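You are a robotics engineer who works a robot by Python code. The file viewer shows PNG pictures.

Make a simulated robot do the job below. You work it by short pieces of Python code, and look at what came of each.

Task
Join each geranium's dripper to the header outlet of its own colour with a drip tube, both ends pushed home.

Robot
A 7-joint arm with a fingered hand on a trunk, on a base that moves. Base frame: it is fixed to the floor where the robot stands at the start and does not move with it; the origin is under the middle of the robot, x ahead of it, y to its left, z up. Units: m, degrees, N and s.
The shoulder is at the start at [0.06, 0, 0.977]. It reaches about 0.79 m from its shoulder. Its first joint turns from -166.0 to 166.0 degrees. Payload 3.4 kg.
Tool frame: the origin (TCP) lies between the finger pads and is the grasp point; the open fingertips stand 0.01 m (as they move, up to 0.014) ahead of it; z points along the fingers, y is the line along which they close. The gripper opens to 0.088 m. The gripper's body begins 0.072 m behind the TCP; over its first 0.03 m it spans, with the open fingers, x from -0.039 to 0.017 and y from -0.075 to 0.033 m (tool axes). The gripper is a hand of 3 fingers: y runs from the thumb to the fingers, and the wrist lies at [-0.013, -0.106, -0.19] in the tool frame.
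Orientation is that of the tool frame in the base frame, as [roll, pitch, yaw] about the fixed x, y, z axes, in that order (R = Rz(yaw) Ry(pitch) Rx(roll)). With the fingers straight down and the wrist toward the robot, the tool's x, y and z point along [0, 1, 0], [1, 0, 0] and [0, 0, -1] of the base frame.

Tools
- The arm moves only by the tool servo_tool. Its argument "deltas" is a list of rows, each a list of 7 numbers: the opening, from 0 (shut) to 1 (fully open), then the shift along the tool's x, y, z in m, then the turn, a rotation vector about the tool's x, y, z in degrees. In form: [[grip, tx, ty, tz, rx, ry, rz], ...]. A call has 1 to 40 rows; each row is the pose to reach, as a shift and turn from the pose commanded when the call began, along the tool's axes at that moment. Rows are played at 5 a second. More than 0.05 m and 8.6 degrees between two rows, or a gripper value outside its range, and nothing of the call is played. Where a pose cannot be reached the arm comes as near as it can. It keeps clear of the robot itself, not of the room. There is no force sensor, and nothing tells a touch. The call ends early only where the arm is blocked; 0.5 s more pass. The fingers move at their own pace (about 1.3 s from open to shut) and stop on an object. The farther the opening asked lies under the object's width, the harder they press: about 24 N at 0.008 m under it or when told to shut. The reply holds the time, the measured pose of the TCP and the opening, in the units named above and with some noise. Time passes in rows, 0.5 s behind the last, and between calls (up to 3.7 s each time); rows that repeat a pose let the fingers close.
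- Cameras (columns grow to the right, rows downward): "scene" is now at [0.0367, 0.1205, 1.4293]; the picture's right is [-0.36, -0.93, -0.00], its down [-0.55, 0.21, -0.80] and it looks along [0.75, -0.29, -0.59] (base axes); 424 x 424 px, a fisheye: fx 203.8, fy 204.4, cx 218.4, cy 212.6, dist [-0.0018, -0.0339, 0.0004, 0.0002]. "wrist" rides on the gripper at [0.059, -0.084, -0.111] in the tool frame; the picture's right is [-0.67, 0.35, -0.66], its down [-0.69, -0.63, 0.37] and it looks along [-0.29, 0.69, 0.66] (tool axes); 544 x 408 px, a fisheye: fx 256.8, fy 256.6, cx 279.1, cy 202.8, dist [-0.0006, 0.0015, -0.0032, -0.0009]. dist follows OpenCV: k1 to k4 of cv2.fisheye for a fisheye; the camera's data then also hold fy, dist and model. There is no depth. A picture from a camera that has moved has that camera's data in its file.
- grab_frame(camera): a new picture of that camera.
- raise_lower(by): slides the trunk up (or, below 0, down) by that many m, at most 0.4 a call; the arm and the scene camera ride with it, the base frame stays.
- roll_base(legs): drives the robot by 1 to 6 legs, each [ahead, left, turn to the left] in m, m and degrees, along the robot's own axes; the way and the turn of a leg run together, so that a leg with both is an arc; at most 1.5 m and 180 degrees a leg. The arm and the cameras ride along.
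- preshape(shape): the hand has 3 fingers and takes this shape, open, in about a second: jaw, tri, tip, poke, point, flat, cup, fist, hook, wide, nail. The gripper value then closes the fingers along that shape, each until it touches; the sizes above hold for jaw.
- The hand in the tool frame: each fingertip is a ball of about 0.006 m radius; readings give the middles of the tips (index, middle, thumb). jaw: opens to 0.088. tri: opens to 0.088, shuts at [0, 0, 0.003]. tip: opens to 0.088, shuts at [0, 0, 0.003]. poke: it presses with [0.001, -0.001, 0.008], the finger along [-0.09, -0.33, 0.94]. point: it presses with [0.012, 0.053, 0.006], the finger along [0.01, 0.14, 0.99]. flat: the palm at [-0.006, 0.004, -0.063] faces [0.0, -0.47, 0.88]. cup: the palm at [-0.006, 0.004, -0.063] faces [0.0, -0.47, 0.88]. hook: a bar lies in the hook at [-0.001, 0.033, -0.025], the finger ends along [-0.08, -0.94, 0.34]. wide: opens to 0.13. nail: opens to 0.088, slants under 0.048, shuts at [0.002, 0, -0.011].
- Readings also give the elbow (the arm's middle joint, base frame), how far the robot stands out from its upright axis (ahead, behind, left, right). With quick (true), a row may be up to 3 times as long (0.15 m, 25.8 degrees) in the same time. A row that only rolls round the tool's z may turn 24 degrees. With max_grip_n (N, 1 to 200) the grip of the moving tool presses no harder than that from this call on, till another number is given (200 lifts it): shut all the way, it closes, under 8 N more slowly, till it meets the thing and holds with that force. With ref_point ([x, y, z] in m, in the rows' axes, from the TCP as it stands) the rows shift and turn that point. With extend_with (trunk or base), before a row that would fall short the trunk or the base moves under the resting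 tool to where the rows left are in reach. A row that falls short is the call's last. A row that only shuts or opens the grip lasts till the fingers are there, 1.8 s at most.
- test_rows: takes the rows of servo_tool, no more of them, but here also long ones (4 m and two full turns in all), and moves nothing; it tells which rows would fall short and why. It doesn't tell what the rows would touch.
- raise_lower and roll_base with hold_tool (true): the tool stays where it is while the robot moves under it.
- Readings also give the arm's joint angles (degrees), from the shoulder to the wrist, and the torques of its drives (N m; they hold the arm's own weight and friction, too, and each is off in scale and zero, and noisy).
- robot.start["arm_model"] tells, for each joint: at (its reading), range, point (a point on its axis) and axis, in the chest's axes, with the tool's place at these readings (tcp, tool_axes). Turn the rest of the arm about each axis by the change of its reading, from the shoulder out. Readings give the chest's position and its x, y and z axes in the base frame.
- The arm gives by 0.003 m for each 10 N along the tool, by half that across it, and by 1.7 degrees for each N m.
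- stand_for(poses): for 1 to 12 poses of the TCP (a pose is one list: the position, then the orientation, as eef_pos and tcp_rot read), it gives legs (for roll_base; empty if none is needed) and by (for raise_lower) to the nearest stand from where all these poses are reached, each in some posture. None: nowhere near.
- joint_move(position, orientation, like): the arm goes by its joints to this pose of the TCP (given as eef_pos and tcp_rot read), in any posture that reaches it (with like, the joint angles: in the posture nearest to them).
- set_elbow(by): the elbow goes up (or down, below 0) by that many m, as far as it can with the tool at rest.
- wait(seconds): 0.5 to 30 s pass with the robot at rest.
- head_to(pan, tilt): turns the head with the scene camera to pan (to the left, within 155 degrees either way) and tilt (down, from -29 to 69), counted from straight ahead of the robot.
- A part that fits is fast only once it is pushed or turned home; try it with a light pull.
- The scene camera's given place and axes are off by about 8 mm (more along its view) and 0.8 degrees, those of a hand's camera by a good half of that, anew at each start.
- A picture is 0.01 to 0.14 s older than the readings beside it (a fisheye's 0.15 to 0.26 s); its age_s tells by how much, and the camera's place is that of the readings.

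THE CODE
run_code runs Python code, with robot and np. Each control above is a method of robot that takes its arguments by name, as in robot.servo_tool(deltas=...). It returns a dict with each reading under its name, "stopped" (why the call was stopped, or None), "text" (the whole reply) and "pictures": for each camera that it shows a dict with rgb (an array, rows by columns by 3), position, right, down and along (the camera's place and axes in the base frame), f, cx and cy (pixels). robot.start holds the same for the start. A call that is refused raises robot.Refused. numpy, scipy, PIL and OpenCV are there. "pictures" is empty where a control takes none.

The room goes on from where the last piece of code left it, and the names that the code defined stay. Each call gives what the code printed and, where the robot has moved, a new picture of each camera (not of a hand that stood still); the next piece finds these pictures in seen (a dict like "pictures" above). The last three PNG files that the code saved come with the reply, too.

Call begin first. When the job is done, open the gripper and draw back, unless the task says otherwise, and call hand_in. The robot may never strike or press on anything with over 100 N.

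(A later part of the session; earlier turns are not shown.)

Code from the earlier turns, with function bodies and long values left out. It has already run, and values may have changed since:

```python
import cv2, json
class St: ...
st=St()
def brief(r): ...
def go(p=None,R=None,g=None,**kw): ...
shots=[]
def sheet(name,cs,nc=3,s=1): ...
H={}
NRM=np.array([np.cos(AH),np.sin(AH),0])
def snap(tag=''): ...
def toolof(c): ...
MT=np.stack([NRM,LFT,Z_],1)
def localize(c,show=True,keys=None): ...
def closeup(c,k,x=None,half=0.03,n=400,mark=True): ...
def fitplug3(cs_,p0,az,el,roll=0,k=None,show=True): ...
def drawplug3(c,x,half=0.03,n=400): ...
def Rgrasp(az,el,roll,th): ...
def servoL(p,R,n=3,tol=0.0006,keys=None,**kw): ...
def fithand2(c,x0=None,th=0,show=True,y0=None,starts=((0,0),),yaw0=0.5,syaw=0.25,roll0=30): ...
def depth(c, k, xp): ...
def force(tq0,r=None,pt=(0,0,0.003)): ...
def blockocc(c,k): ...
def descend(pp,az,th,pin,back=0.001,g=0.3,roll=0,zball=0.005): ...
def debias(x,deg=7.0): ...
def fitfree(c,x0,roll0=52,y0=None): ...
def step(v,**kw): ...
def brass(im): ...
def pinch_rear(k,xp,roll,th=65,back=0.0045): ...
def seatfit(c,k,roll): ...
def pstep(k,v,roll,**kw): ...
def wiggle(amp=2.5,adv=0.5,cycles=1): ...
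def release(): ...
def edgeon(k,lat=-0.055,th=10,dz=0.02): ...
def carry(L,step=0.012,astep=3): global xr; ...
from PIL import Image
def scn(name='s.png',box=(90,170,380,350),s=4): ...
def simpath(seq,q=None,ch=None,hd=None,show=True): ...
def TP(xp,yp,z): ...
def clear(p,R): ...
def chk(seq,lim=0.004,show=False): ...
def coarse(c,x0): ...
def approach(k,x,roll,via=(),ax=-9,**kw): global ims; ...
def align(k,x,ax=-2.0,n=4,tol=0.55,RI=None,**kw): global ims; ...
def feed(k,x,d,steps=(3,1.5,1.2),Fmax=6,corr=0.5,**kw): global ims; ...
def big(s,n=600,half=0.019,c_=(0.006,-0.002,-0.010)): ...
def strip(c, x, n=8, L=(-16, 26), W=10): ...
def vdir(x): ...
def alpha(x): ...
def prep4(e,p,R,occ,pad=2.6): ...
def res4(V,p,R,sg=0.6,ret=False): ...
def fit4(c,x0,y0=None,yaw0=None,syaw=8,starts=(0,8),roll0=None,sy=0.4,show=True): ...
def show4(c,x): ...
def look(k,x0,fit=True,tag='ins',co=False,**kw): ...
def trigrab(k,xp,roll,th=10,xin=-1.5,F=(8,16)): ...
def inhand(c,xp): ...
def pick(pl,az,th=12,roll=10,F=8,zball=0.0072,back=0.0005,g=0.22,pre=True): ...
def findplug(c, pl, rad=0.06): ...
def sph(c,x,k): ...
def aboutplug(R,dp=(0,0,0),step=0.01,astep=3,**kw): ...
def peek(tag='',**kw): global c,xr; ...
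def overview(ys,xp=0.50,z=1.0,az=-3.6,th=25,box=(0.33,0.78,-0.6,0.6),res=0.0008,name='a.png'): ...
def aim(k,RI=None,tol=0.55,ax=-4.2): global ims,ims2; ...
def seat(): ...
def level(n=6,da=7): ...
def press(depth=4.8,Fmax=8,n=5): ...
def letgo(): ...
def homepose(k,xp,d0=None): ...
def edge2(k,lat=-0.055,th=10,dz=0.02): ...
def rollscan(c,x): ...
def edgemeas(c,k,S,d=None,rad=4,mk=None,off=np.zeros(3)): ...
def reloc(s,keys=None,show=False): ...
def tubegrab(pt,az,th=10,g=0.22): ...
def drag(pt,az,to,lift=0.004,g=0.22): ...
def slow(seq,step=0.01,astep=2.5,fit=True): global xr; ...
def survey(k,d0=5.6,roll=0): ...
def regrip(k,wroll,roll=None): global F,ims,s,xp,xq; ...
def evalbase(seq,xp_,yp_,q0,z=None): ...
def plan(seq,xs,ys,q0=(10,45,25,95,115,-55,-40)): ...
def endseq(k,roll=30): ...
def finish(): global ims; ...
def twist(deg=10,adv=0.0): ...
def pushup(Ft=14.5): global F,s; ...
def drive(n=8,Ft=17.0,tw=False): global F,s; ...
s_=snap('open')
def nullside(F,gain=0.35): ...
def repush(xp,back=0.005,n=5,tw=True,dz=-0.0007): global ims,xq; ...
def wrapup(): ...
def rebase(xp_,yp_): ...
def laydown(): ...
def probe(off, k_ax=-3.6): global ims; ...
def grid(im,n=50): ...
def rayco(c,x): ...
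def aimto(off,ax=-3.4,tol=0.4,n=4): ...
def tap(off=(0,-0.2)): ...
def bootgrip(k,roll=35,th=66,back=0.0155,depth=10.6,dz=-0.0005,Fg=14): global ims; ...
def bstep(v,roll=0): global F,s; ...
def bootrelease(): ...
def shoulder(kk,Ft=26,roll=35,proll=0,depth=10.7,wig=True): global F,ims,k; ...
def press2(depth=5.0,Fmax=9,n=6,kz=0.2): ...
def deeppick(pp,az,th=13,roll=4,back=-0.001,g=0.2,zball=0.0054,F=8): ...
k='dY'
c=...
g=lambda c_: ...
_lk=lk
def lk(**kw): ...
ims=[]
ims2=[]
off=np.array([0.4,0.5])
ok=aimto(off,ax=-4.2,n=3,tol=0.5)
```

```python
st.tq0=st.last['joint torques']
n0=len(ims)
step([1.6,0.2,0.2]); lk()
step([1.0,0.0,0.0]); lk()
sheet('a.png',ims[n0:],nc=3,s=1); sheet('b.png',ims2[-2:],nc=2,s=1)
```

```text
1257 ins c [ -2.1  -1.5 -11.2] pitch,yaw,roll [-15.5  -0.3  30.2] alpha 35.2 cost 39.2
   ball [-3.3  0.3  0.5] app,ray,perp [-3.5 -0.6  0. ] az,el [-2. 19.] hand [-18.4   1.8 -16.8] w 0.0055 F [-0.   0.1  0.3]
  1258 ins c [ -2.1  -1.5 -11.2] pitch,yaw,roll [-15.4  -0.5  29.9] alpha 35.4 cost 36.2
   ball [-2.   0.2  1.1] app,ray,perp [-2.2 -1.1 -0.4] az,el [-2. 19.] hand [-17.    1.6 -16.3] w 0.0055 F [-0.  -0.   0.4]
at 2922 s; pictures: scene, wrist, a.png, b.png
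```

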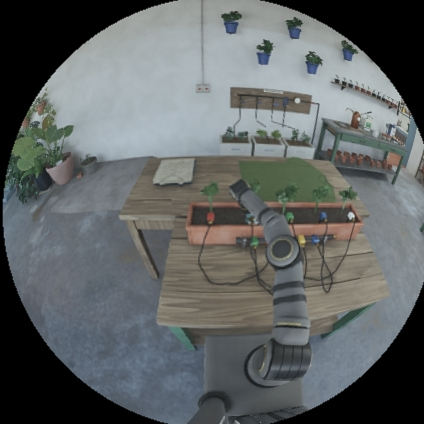

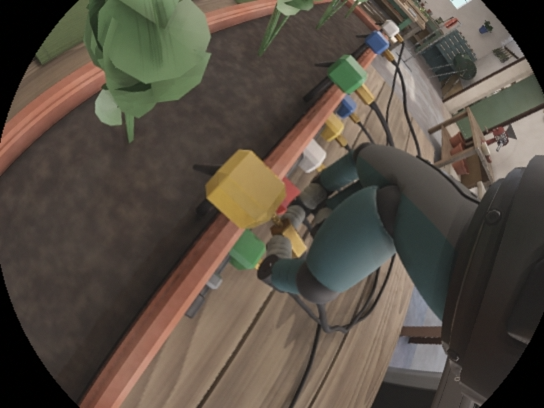

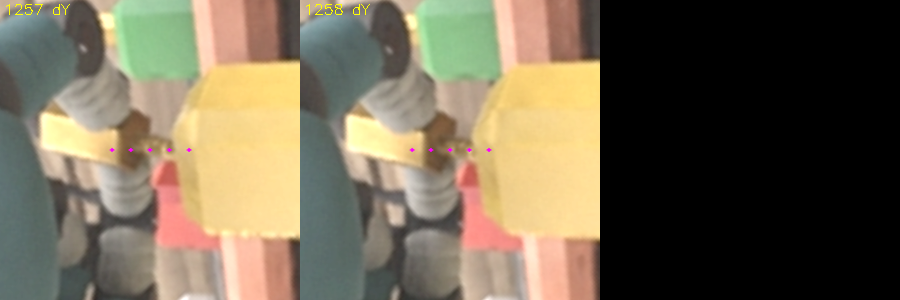

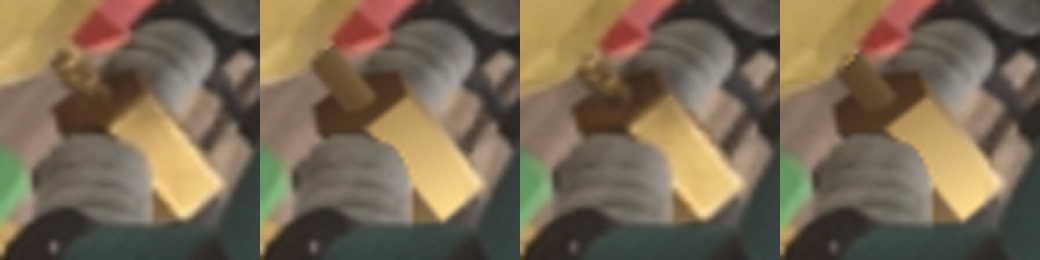

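```python
n0=len(ims)
step([0.9,0.15,-0.5]); lk()
if c['F'][0]<1.0 and s_[0]<-0.7:
    step([0.8,0.0,0.0]); lk()
sheet('a.png',ims[n0:],nc=3,s=1); sheet('b.png',ims2[-2:],nc=2,s=1)
```

```text
1259 ins c [ -2.6  -1.5 -10.9] pitch,yaw,roll [-14.    1.1  29.3] alpha 33.4 cost 34.3
   ball [-1.1  0.4 -0.3] app,ray,perp [-1.1  0.1  0.6] az,el [-4. 17.] hand [-15.8   2.2 -16.8] w 0.0055 F [1.6 0.4 1. ]
at 2923 s; pictures: scene, wrist, a.png, b.png
```

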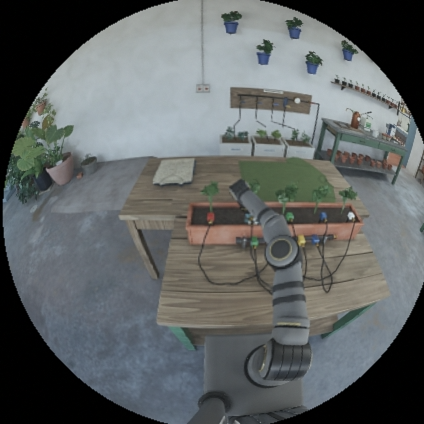

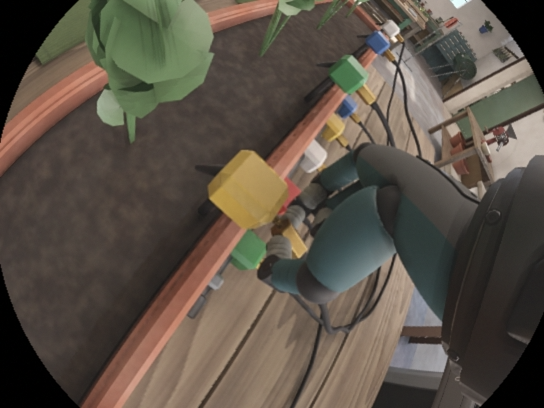

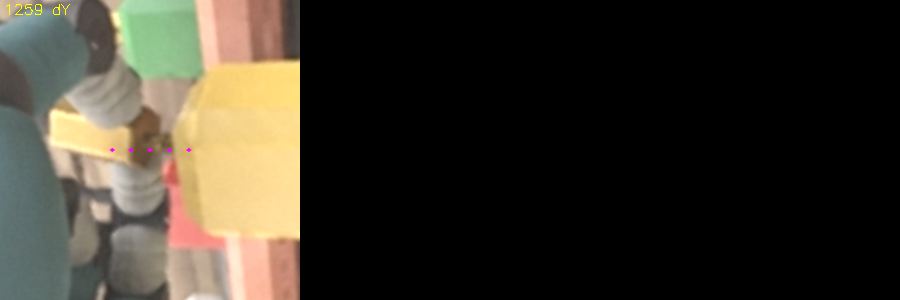

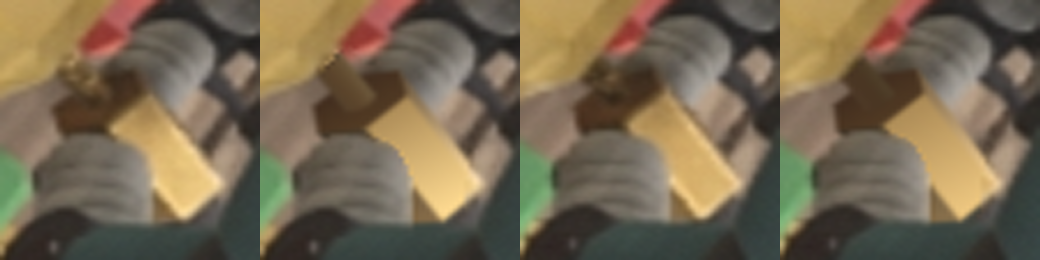

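```python
n0=len(ims)
for i in range(2):
    step([0.5,-0.1,1.5]); lk()
    if s_[0]<-1.8 or np.hypot(s_[1],s_[2])>2.5: print('unhooked?'); break
sheet('a.png',ims[n0:],nc=3,s=1); sheet('b.png',ims2[-2:],nc=2,s=1)
```

```text
1260 ins c [ -0.8  -1.5 -12.3] pitch,yaw,roll [-12.2  -4.7  33.6] alpha 35.8 cost 38.0
   ball [0.1 0.6 1.4] app,ray,perp [-0.3 -1.5 -0.2] az,el [ 3. 17.] hand [-16.5   0.6 -16.3] w 0.0052 F [3.4 1.7 2.2]
  1261 ins c [ -1.8  -1.5 -12.1] pitch,yaw,roll [-8.6 -1.9 31.9] alpha 31.6 cost 41.2
   ball [0.7 0.7 1.2] app,ray,perp [ 0.3 -1.4 -0. ] az,el [ 1. 13.] hand [-15.3   1.4 -15. ] w 0.0041 F [4.2 1.7 3. ]
at 2926 s; pictures: scene, wrist, a.png, b.png
```

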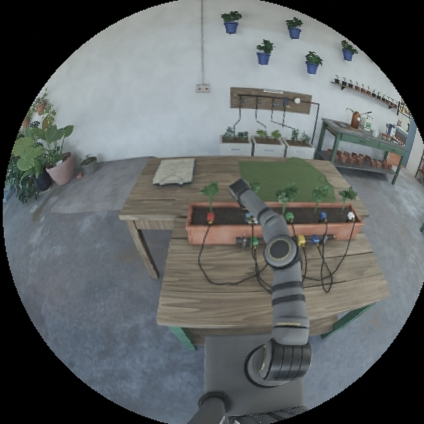

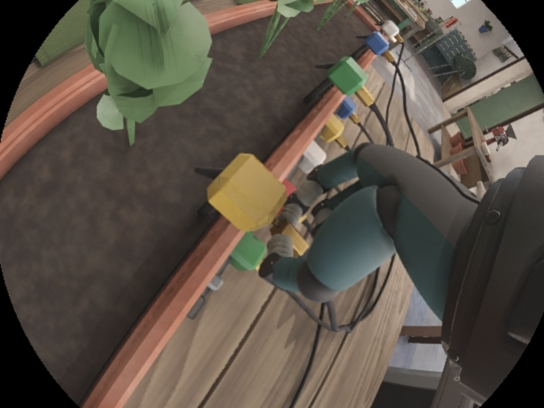

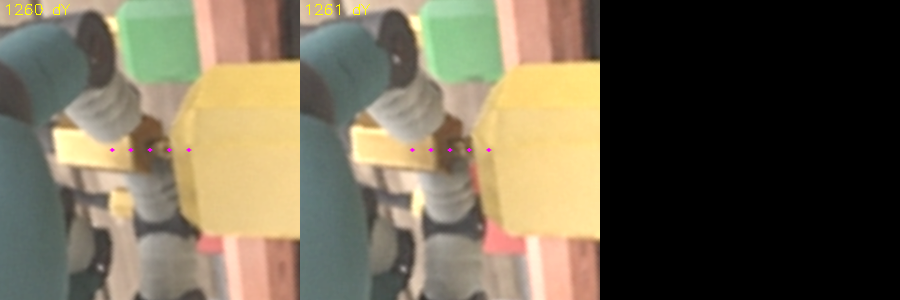

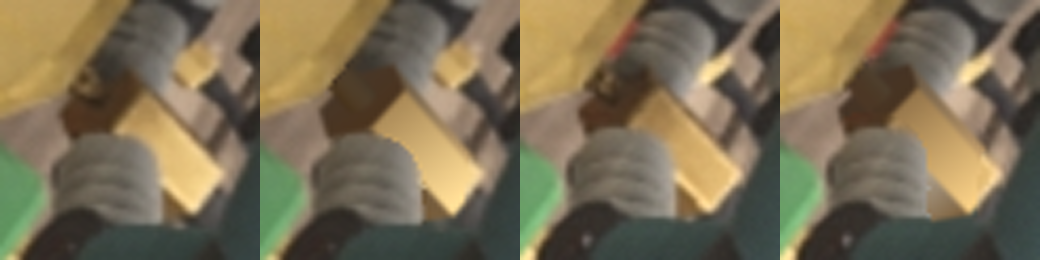

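```python
for s in shots[-6:]:
    print(s['id'],(s['tips']*1e3).round(1).tolist(),s['w'])
lk()
p_,R_=toolof(c)
for t in c['tips']:
    print(((p_+R_@t-H[k])@MT*1e3).round(1))
Image.fromarray(cv2.resize(c['rgb'][150:310,200:380],None,fx=6,fy=6,interpolation=cv2.INTER_CUBIC)).save('a.png')
print(st.last['text'][:900])
```

```text
1256 [[3.9, 6.5, -10.8], [-6.9, -2.1, -49.3], [1.1, -11.2, -10.8]] 0.0055
1257 [[3.9, 6.5, -10.8], [-6.9, -2.1, -49.3], [1.1, -11.2, -10.8]] 0.0055
1258 [[3.9, 6.5, -10.8], [-6.9, -2.1, -49.3], [1.1, -11.2, -10.8]] 0.0055
1259 [[3.9, 6.5, -10.8], [-6.9, -2.1, -49.3], [1.1, -11.2, -10.8]] 0.0055
1260 [[4.5, 6.7, -10.7], [-6.9, -2.1, -49.3], [1.1, -10.6, -11.7]] 0.0052
1261 [[4.3, 6.8, -11.9], [-6.9, -1.7, -49.8], [2.8, -8.7, -10.8]] 0.0041
  1262 ins c [ -1.8  -1.5 -11.9] pitch,yaw,roll [-8.8 -1.6 30.9] alpha 31.5 cost 38.8
   ball [0.5 0.7 0.9] app,ray,perp [ 0.3 -1.1  0.1] az,el [ 0. 13.] hand [-15.4   1.4 -15.1] w 0.004 F [4.6 1.3 3.2]
[-11.7  -7.5  -4.5]
[-25.5  -6.7  33.5]
[-13.5   7.9  -2.7]
t: 2926.9
eef_pos: [0.7624, 0.1556, 0.956]
tcp_rot: [-168.7, -3.8, -3.1]
width: 0.004
shape: nail
fingertips: [[0.0043, 0.0068, -0.0119], [-0.0069, -0.0017, -0.0498], [0.0028, -0.0087, -0.0108]]
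joint angles: [11.6, 75.8, 63.6, 38.7, 94.4, -92.2, -66.6]
joint torques: [-0.97, -16.41, 3.74, -2.53, -0.69, 1.02, 0.11]
elbow: [0.4337, 0.1513, 1.1677]
trunk travel left (down, up): [-0.592, -0.002]
robot x, y, heading: [0.1227, 0.1923, -3.6]
stands out: [0.709, 0.274, 0.269, 0.268]
chest position: [0.1212, 0.194, 1.1203]
chest axes: [[0.9979, -0.0643, 0.0001], [0.0643, 0.9979, -0.0004], [-0.0001, 0.0004, 1.0]]
head pan, tilt: [-0.1, 42.0]
at 2927 s; pictures: scene, wrist, a.png
```

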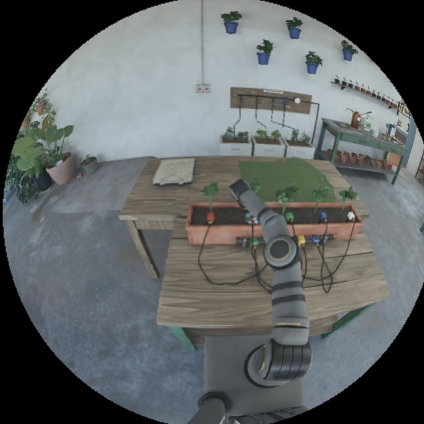

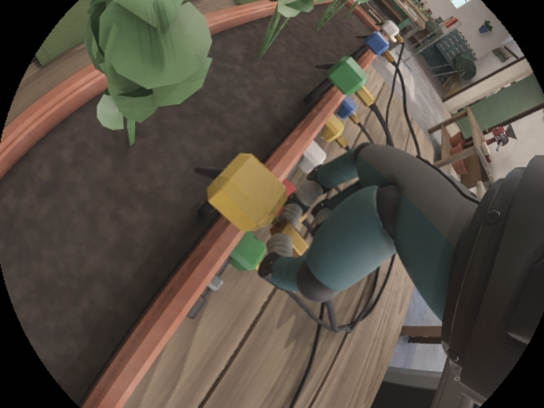

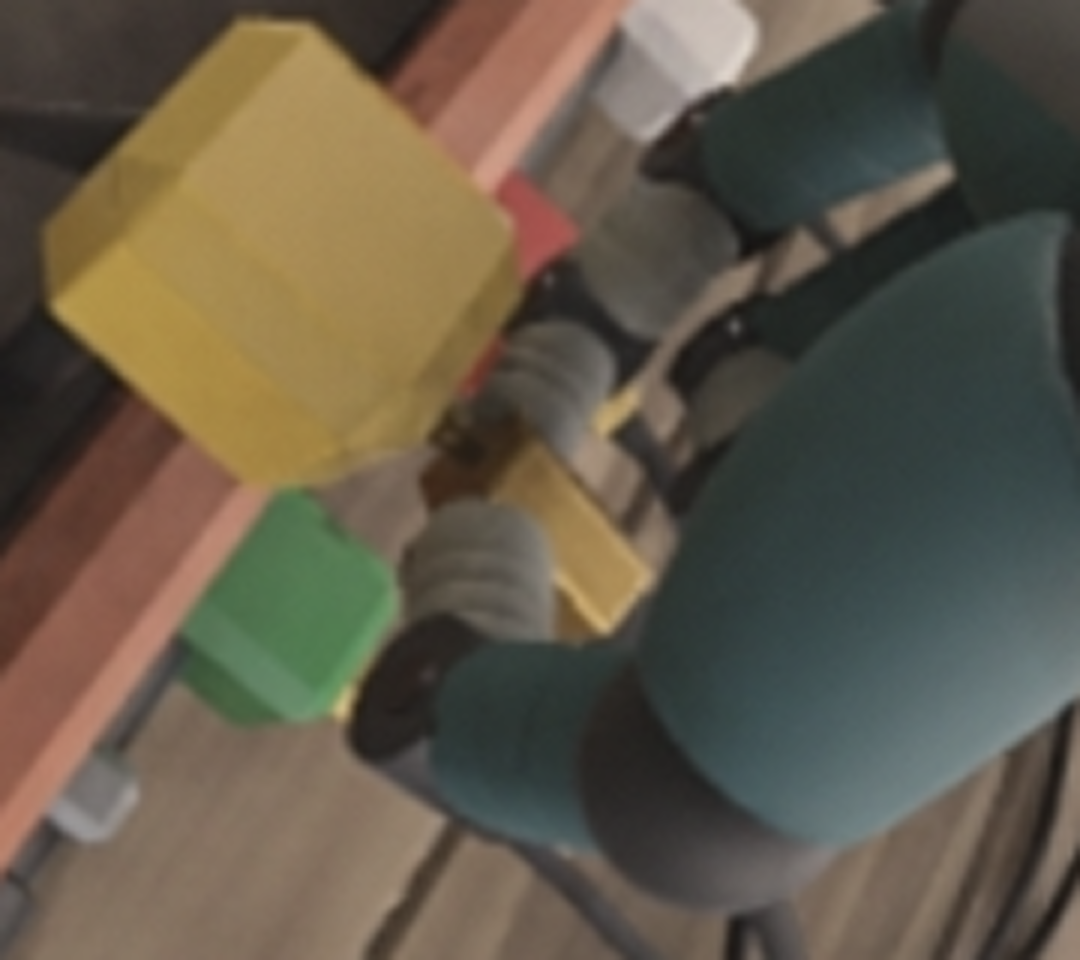

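```python
n0=len(ims)
for i in range(2):
    step([0.4,-0.25,1.1]); lk(); print((c['tips'][[0,2]]*1e3).round(1).tolist())
    if s_[0]<-1.5 or np.hypot(s_[1],s_[2])>2.8 or c['w']<0.0032: print('check'); break
sheet('a.png',ims[n0:],nc=3,s=1); sheet('b.png',ims2[-2:],nc=2,s=1)
```

```text
1263 ins c [ -1.8  -1.5 -12. ] pitch,yaw,roll [-6.7 -0.8 29.2] alpha 29.4 cost 41.8
   ball [0.8 0.7 0.8] app,ray,perp [ 0.6 -1.   0.2] az,el [-0. 11.] hand [-15.2   1.6 -14.6] w 0.004 F [5.3 1.3 3.1]
[[4.3, 6.8, -11.9], [2.8, -8.7, -10.8]]
  1264 ins c [ -1.7  -1.5 -12.7] pitch,yaw,roll [-1.7 -0.8 36.5] alpha 25.8 cost 55.0
   ball [1.3 0.7 0.9] app,ray,perp [ 1.1 -1.1  0.2] az,el [1. 6.] hand [-15.1   1.5 -13.5] w 0.004 F [5.4 1.3 3.6]
[[4.3, 6.8, -11.9], [2.8, -8.7, -10.8]]
at 2929 s; pictures: scene, wrist, a.png, b.png
```

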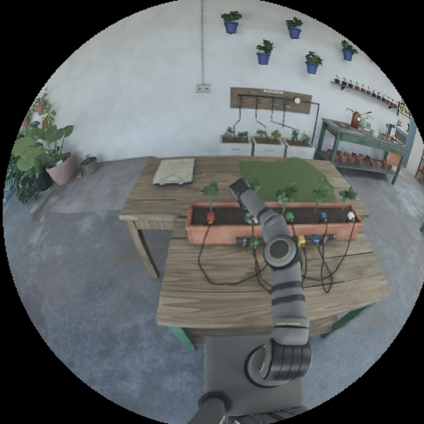

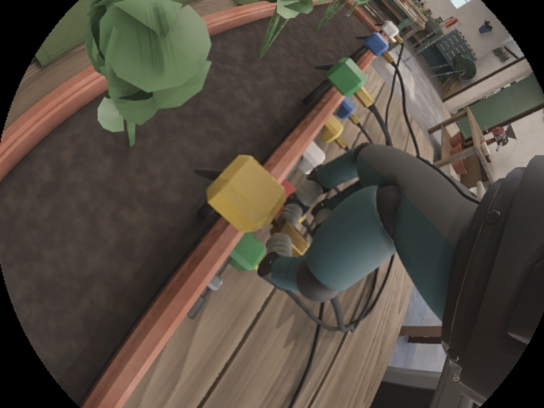

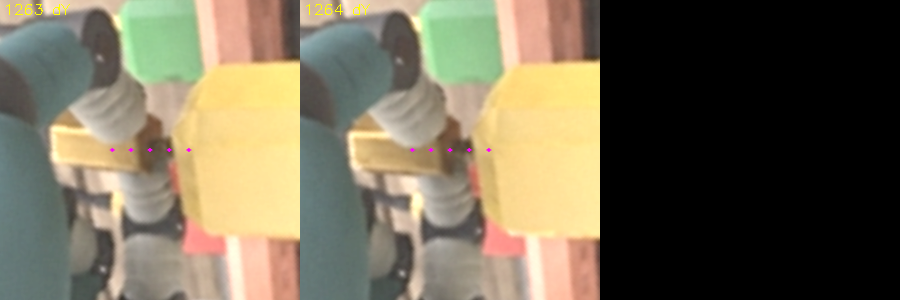

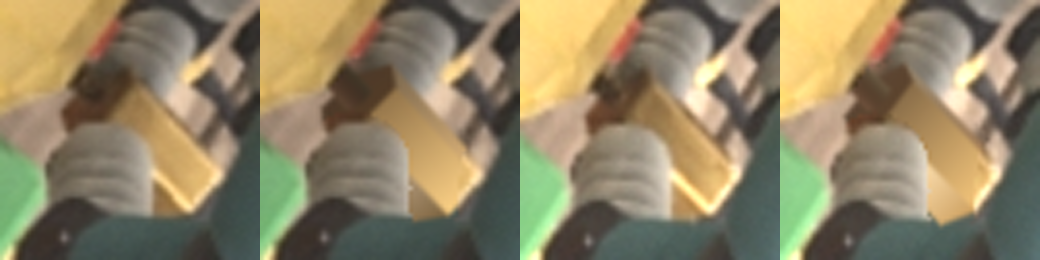

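```python
n0=len(ims)
for i in range(2):
    step([1.0,-0.15,0.6]); lk(); print((c['tips'][[0,2]]*1e3).round(1).tolist())
    if s_[0]<-1.5 or np.hypot(s_[1],s_[2])>2.8 or c['w']<0.0032 or c['F'][0]>8.5: print('check'); break
sheet('a.png',ims[n0:],nc=3,s=1); sheet('b.png',ims2[-2:],nc=2,s=1)
```

```text
1265 ins c [ -3.   -1.5 -11.1] pitch,yaw,roll [-4.2 -0.7 24.3] alpha 27.9 cost 56.1
   ball [0.6 1.4 1.1] app,ray,perp [ 0.3 -1.6  0.7] az,el [0. 8.] hand [-14.4   2.  -12.6] w 0.0038 F [ 5.6 -0.7  3. ]
[[2.9, 6.8, -11.1], [2.7, -10.4, -11.3]]
  1266 ins c [ -2.9  -1.5 -11.6] pitch,yaw,roll [ 3.7 -2.  30.2] alpha 22.9 cost 65.0
   ball [1.9 2.1 0.5] app,ray,perp [ 1.5 -1.5  1.6] az,el [3. 1.] hand [-13.4   1.8 -11.1] w 0.0037 F [ 6.  -0.1  3.7]
[[2.9, 6.8, -11.1], [2.7, -10.4, -11.3]]
at 2931 s; pictures: scene, wrist, a.png, b.png
```

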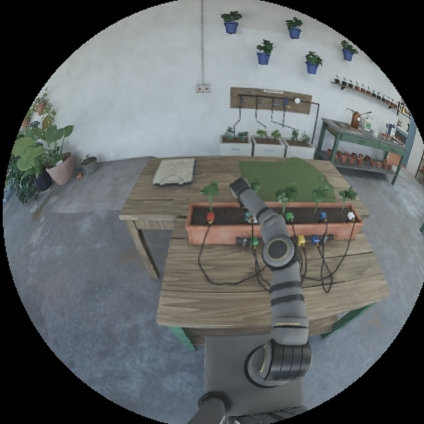

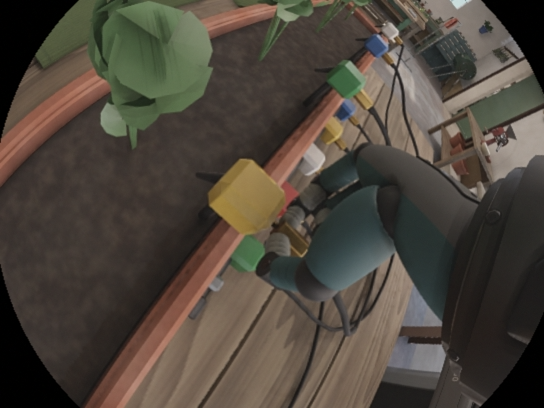

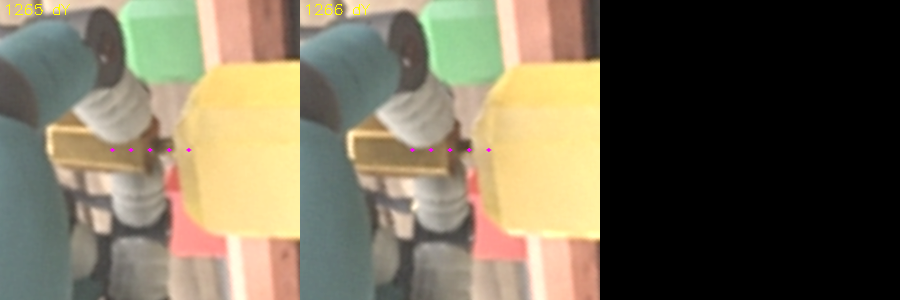

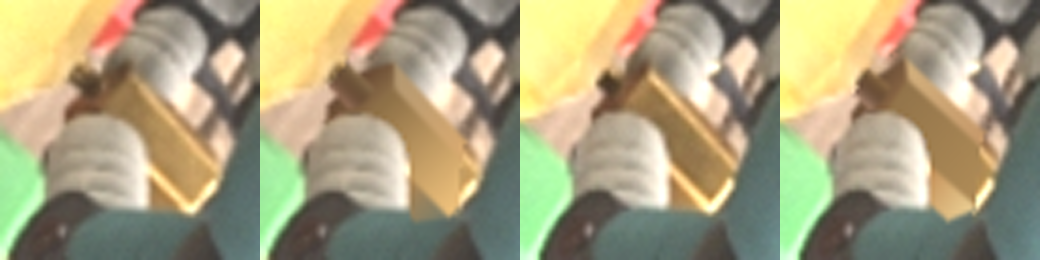

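```python
n0=len(ims)
for i in range(2):
    step([1.1,-0.1,-0.1]); lk(); print((c['tips'][[0,2]]*1e3).round(1).tolist())
    if c['w']<0.003 or c['F'][0]>8.5: print('check'); break
sheet('a.png',ims[n0-1:],nc=3,s=1); sheet('b.png',ims2[-2:],nc=2,s=1)
Image.fromarray(cv2.resize(c['rgb'][150:310,200:380],None,fx=6,fy=6,interpolation=cv2.INTER_CUBIC)).save('c.png')
```

```text
1267 ins c [ -3.2  -1.5 -11.6] pitch,yaw,roll [ 2.2 -1.9 29.3] alpha 24.0 cost 63.2
   ball [2.4 1.8 0.6] app,ray,perp [ 2.  -1.4  1.2] az,el [3. 2.] hand [-12.7   1.7 -11.5] w 0.0037 F [7.7 0.  3.2]
[[2.9, 6.8, -11.1], [2.7, -10.4, -11.3]]
  1268 ins c [ -3.1  -1.5 -12.4] pitch,yaw,roll [ 9.1 -1.8 34. ] alpha 18.7 cost 67.0
   ball [ 3.4  1.  -0. ] app,ray,perp [ 3.3 -0.5  0.9] az,el [ 4. -5.] hand [-11.6   0.7 -10.6] w 0.0034 F [7.4 1.3 3.4]
[[4.2, 6.1, -10.8], [2.5, -9.5, -11.0]]
at 2933 s; pictures: scene, wrist, a.png, b.png, c.png
```

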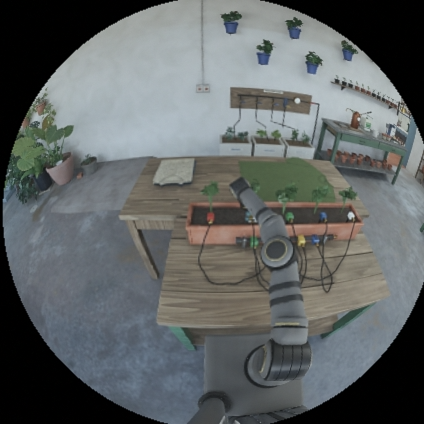

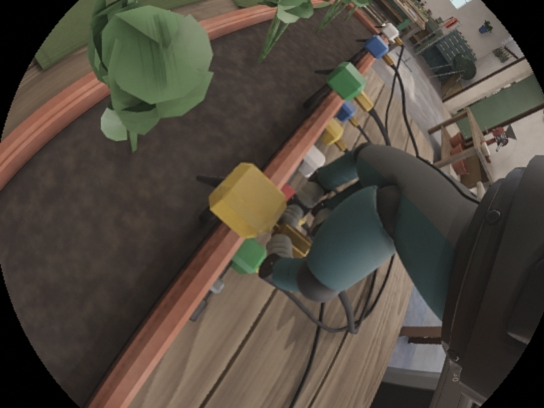

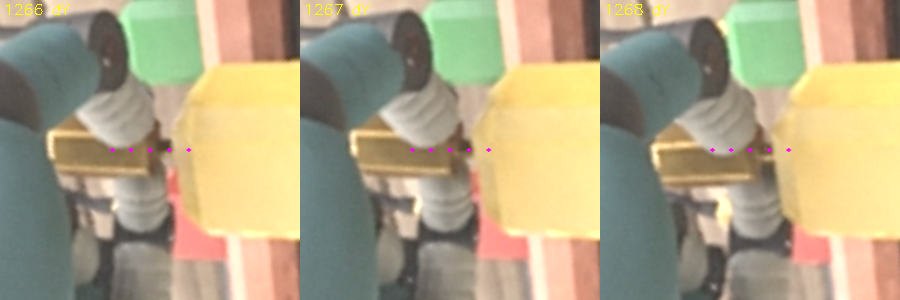

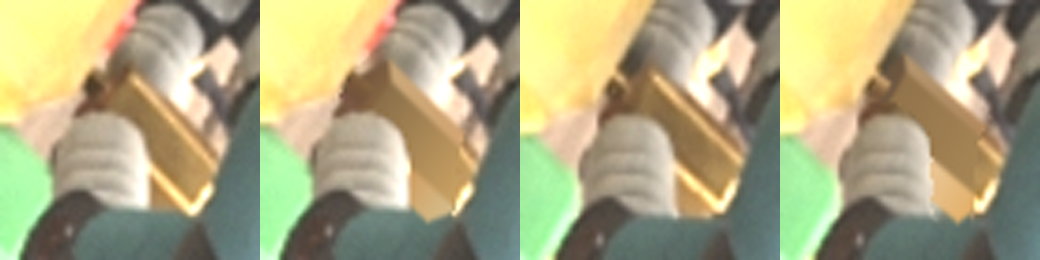

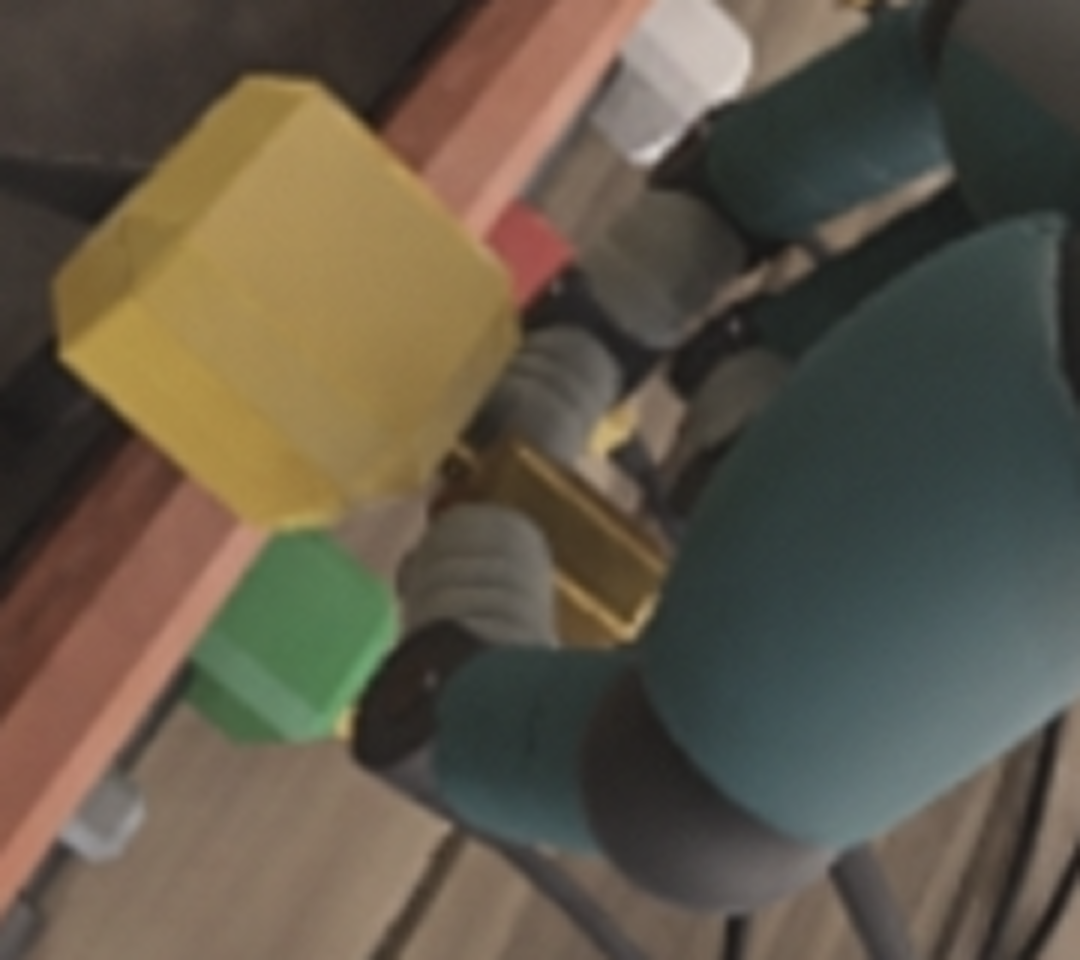

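```python
n0=len(ims)
step([1.0,0.0,-0.8]); lk(); print((c['tips'][[0,2]]*1e3).round(1).tolist())
p_,R_=toolof(c)
for t in c['tips'][[0,2]]: print(((p_+R_@t-H[k])@MT*1e3).round(1))
print('cam',((c['position']-H[k])@MT*1e3).round(1))
sheet('a.png',ims[n0-2:],nc=3,s=1); sheet('b.png',ims2[-2:],nc=2,s=1)
Image.fromarray(cv2.resize(c['rgb'][150:310,200:380],None,fx=6,fy=6,interpolation=cv2.INTER_CUBIC)).save('c.png')
```

```text
1269 ins c [ -3.5  -1.5 -12.4] pitch,yaw,roll [ 6.4 -1.9 36.1] alpha 21.1 cost 82.8
   ball [3.3 0.9 0.3] app,ray,perp [ 3.1 -0.7  0.6] az,el [ 4. -2.] hand [-11.3   0.7 -11.2] w 0.0034 F [8.6 1.5 2.8]
[[4.2, 6.1, -10.8], [1.2, -10.4, -10.2]]
[-7.7 -7.4 -1.6]
[-11.    8.9   0.9]
cam [ 36.1  67.1 117.3]
at 2934 s; pictures: scene, wrist, a.png, b.png, c.png
```

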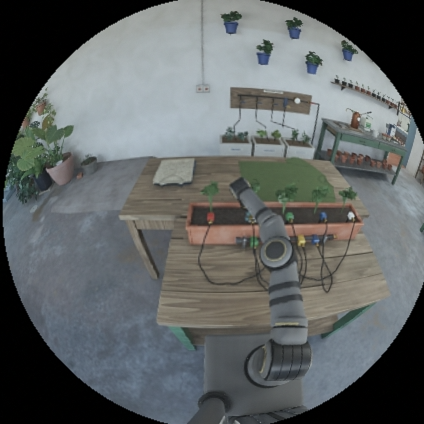

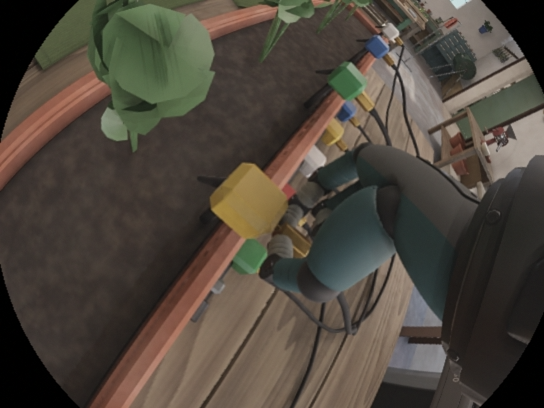

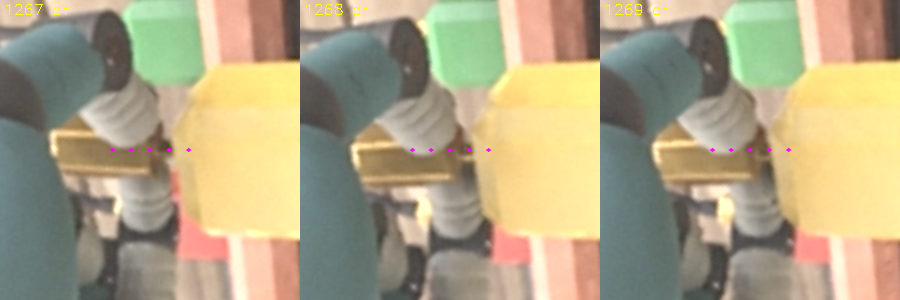

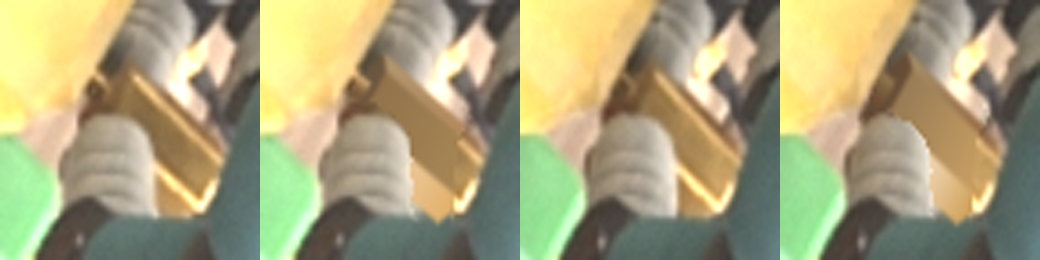

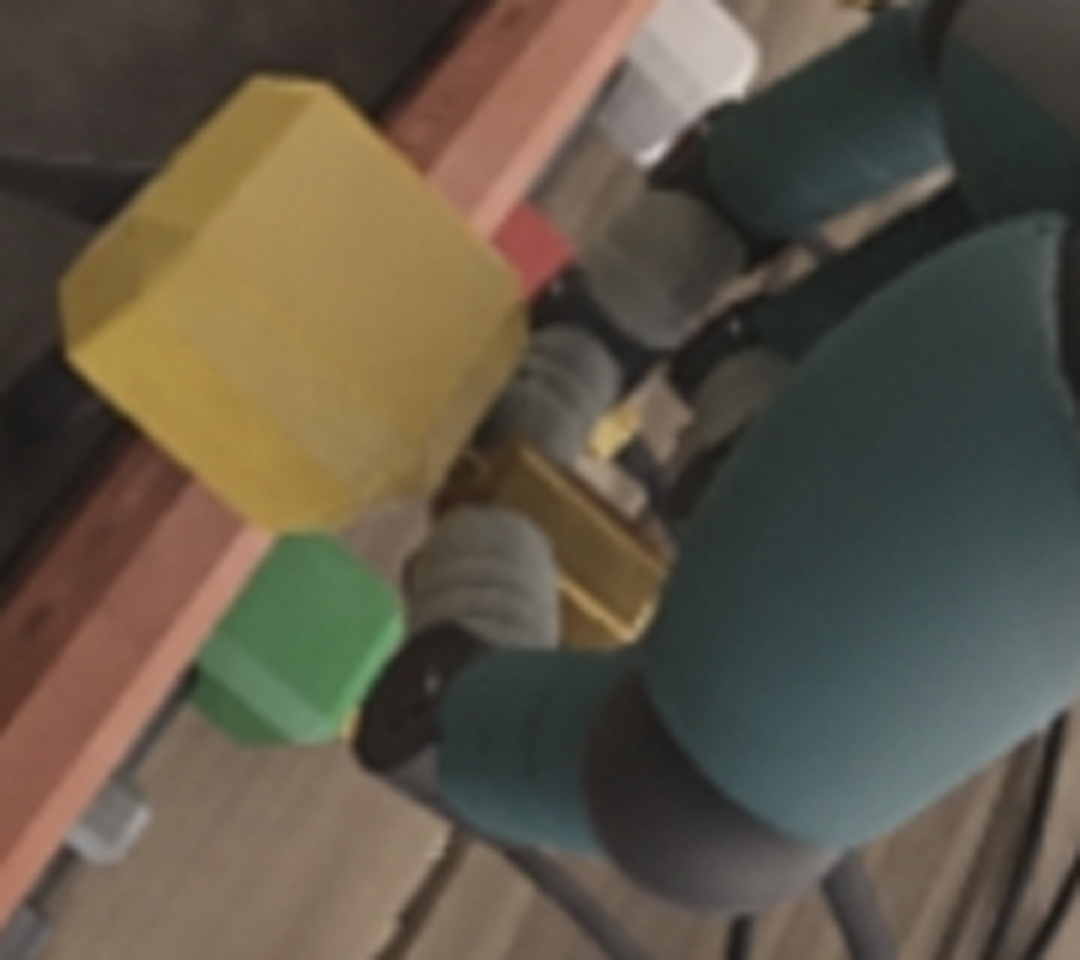

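```python
n0=len(ims)
step([0.9,0.0,-0.3]); lk(); print((c['tips'][[0,2]]*1e3).round(1).tolist())
sheet('a.png',ims[n0-2:],nc=3,s=1); sheet('b.png',ims2[-2:],nc=2,s=1)
```

```text
1270 ins c [ -2.9  -1.5 -12.3] pitch,yaw,roll [ 4.6 -1.7 37.1] alpha 22.0 cost 55.7
   ball [5.4 0.8 0.8] app,ray,perp [ 5.1 -1.1  0.2] az,el [ 3. -0.] hand [ -9.9   0.7 -11.2] w 0.0038 F [10.1  1.7  2.6]
[[4.2, 6.1, -10.8], [2.1, -10.2, -11.6]]
at 2935 s; pictures: scene, wrist, a.png, b.png
```

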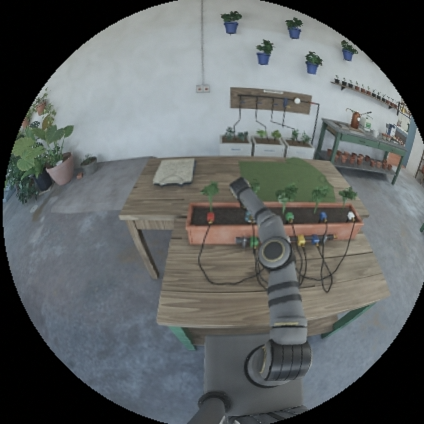

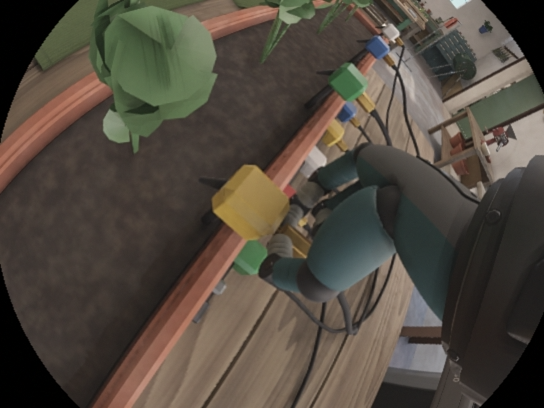

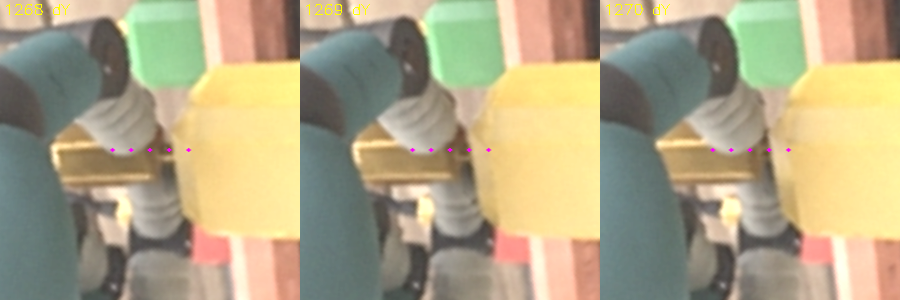

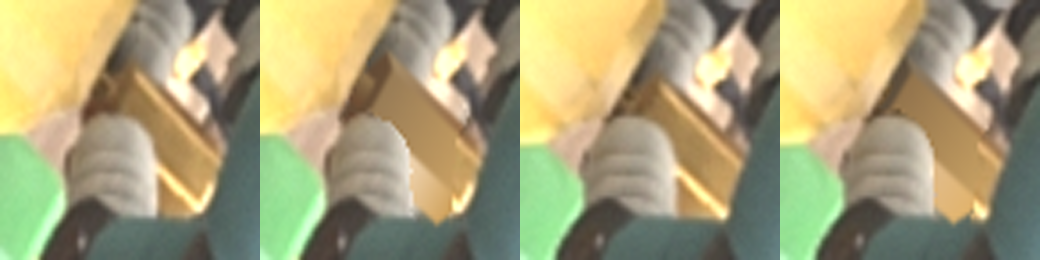

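```python
n0=len(ims)
step([-2.4,-0.2,-0.3]); print(force(st.tq0)[0].round(1))
go(g=0.27,max_grip_n=200,quiet=True); s=snap('open'); localize(s,False); ims.append(closeup(s,k,n=300))
st.y0=None
sheet('a.png',ims[n0-1:],nc=3,s=1)
Image.fromarray(cv2.resize(s['rgb'][150:310,200:380],None,fx=6,fy=6,interpolation=cv2.INTER_CUBIC)).save('c.png')
```

```text
[3.5 0.1 1. ]
at 2938 s; pictures: scene, wrist, a.png, c.png
```

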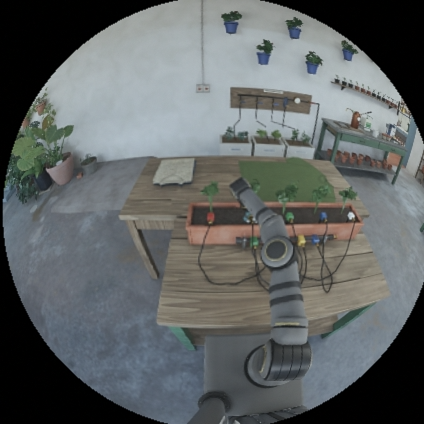

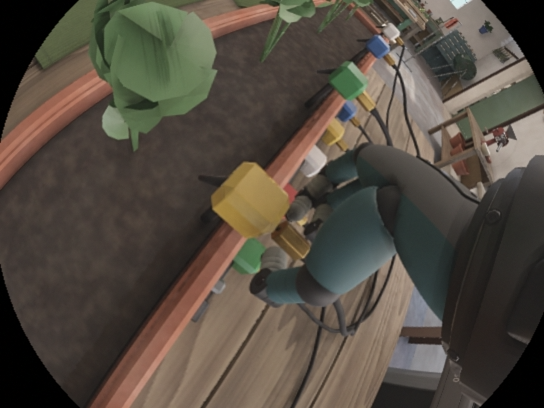

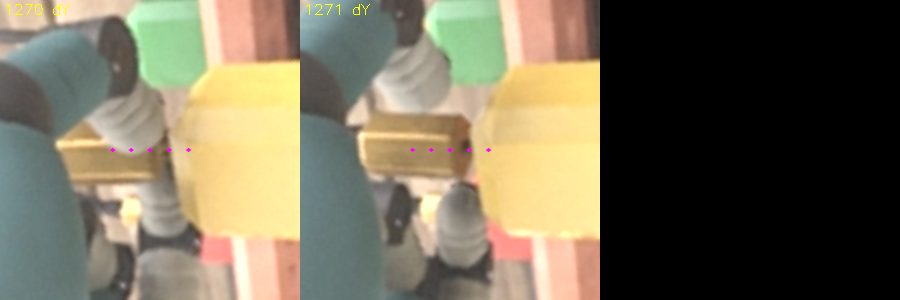

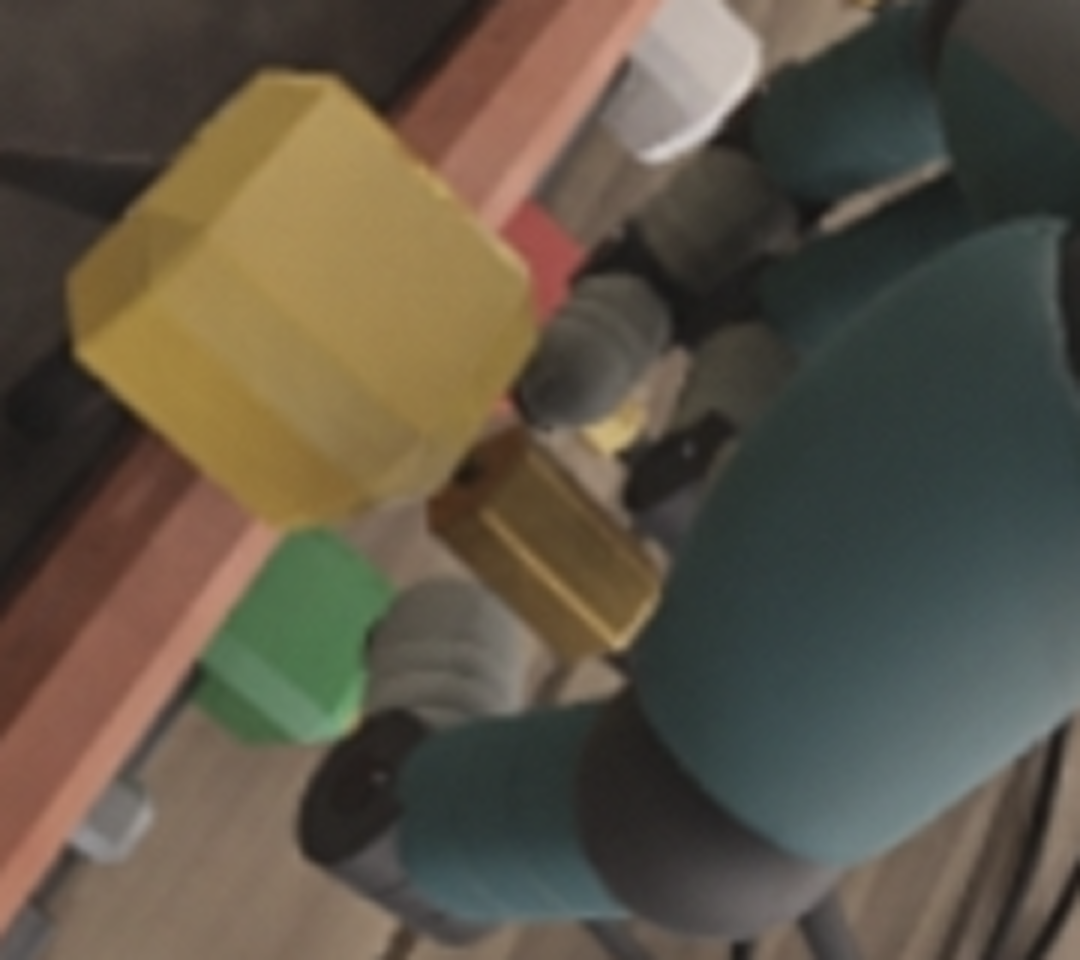

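```python
go(st.p+[0,0,0.03]-0.012*NRM,step=0.01,quiet=True)
xp,sv=survey(k,6.3,-15)
print(xp.round(1), ((xp[:3]/1e3-H[k])@MT*1e3).round(1))
sheet('a.png',[closeup(s,k,n=400) for s in sv]+[closeup(s,k,x=xp,n=400) for s in sv],nc=2)
```

```text
plug [761.9 153.7 967.8  -6.7   1.6 -23.8]
  tip-hole [ 5.8 -1.4 -1.6] rel az -3.1
[761.9 153.7 967.8  -6.7   1.6 -23.8] [-15.1  -0.3  -2.1]
at 2942 s; pictures: scene, wrist, a.png
```

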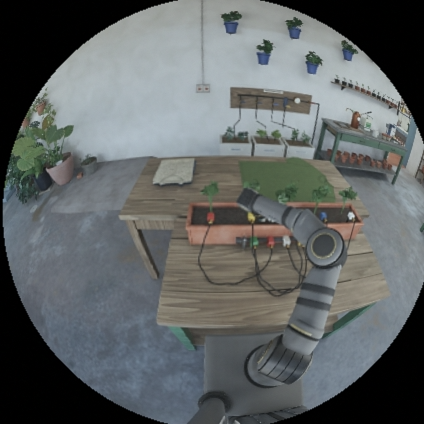

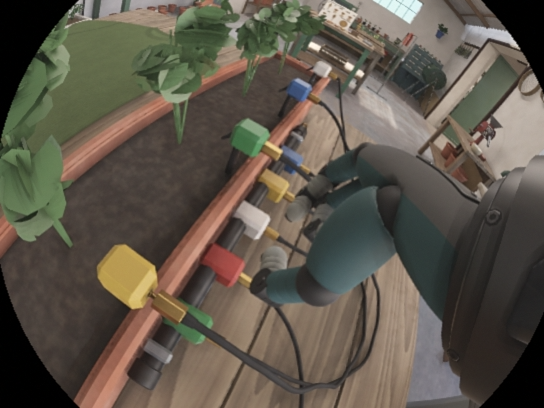

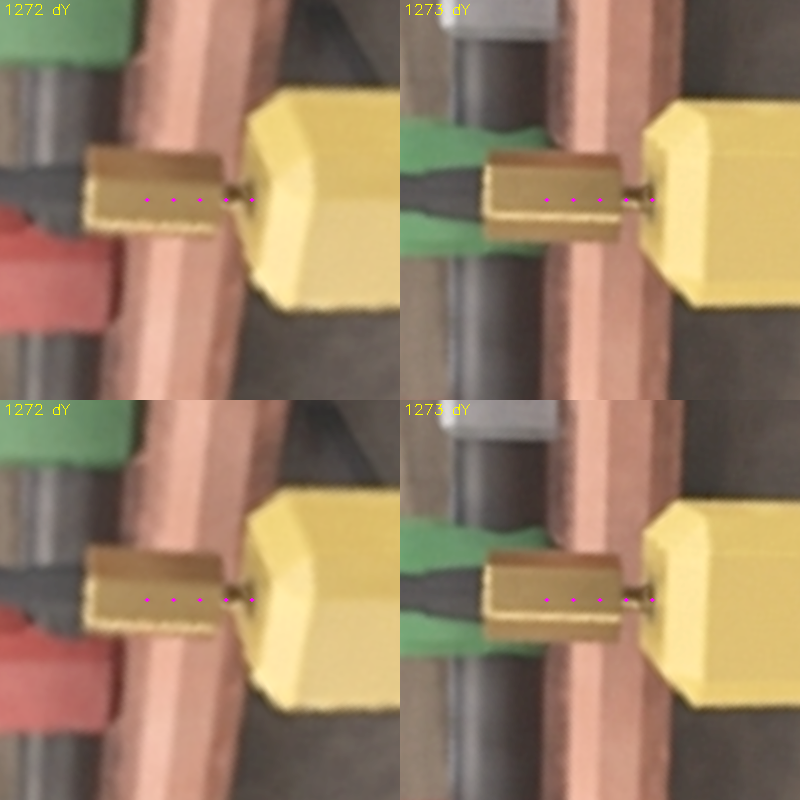

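```python
xp2=np.r_[(H[k]+MT@np.array([5.8-21,0.3,-0.7])/1e3)*1e3,-3.6,0,-23.8]
out=repush(xp2,back=0.0045,n=3)
print(out)
sheet('a.png',ims,nc=3)
```

```text
roll 6.199999999999999
  servo err [-1.1 -1.   0.8] [-0.01 -0.14 -0.23]
  servo err [ 0.2 -0.4  0.4] [0.1  0.32 0.33]
grip w 0.0107 tool [[1.0, 9.8, 3.5], [-6.5, -2.5, -49.4], [-0.6, -9.5, 1.9]] wz [168.5, 185.6, 169.9]
grip w 0.0076 tool [[0.9, 9.4, 3.4], [-6.6, -1.8, -49.7], [1.2, -10.0, 2.1]] wz [168.6, 185.7, 171.6]
F [ 2.1  0.2 -0.2]
1278 [2.0, -0.0, -0.0] depth,yaw [ 7.2 -4.9] moved [0.2 0.  0.1] F [ 5.   0.5 -0.6] [[0.9, 9.4, 3.4], [0.9, -9.2, 1.2]]
1279 [2.0, -0.02, 0.18] depth,yaw [ 7.5 -3.1] moved [ 1.  -0.2  0.7] F [ 7.8  0.7 -0.3] [[0.9, 9.4, 3.4], [-0.1, -9.5, 1.8]]
1280 [2.0, 0.07, -0.08] depth,yaw [ 7.3 -2.9] moved [ 1.7 -0.7  0.5] F [11.2  0.8 -0.5] [[0.9, 9.4, 3.4], [-1.4, -8.0, 2.4]]
1281 [1.5, 0.27, 0.05] depth,yaw [ 7. -3.] moved [ 2.3 -0.7  0.3] F [14.1  0.6 -1.4] [[0.9, 9.4, 3.4], [-1.4, -8.0, 2.4]]
1282 [1.5, 0.27, 0.43] depth,yaw [ 8.7 -1.9] moved [ 3.  -0.2  1.2] F [16.5  0.9 -0.3] [[0.9, 9.4, 3.4], [0.1, -9.1, 1.3]]
1283 [0, 0, 0] depth,yaw [12.4 -3.3] moved [4.3 0.  0.6] F [12.3  0.9 -1.1] [[0.9, 9.4, 3.4], [0.2, -9.4, 1.8]]
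1284 [0, 0, 0] depth,yaw [16.2 -3.1] moved [ 6.9 -0.1  0.8] F [10.   1.  -0.9] [[0.1, 7.9, 2.2], [1.3, -10.2, 2.3]]
1285 [0, 0, 0] depth,yaw [14.1 -2.1] moved [ 7.6 -0.5  1. ] F [14.9  0.4 -1.2] [[0.1, 7.9, 2.2], [1.3, -10.2, 2.3]]
False
at 2969 s; pictures: scene, wrist, a.png
```

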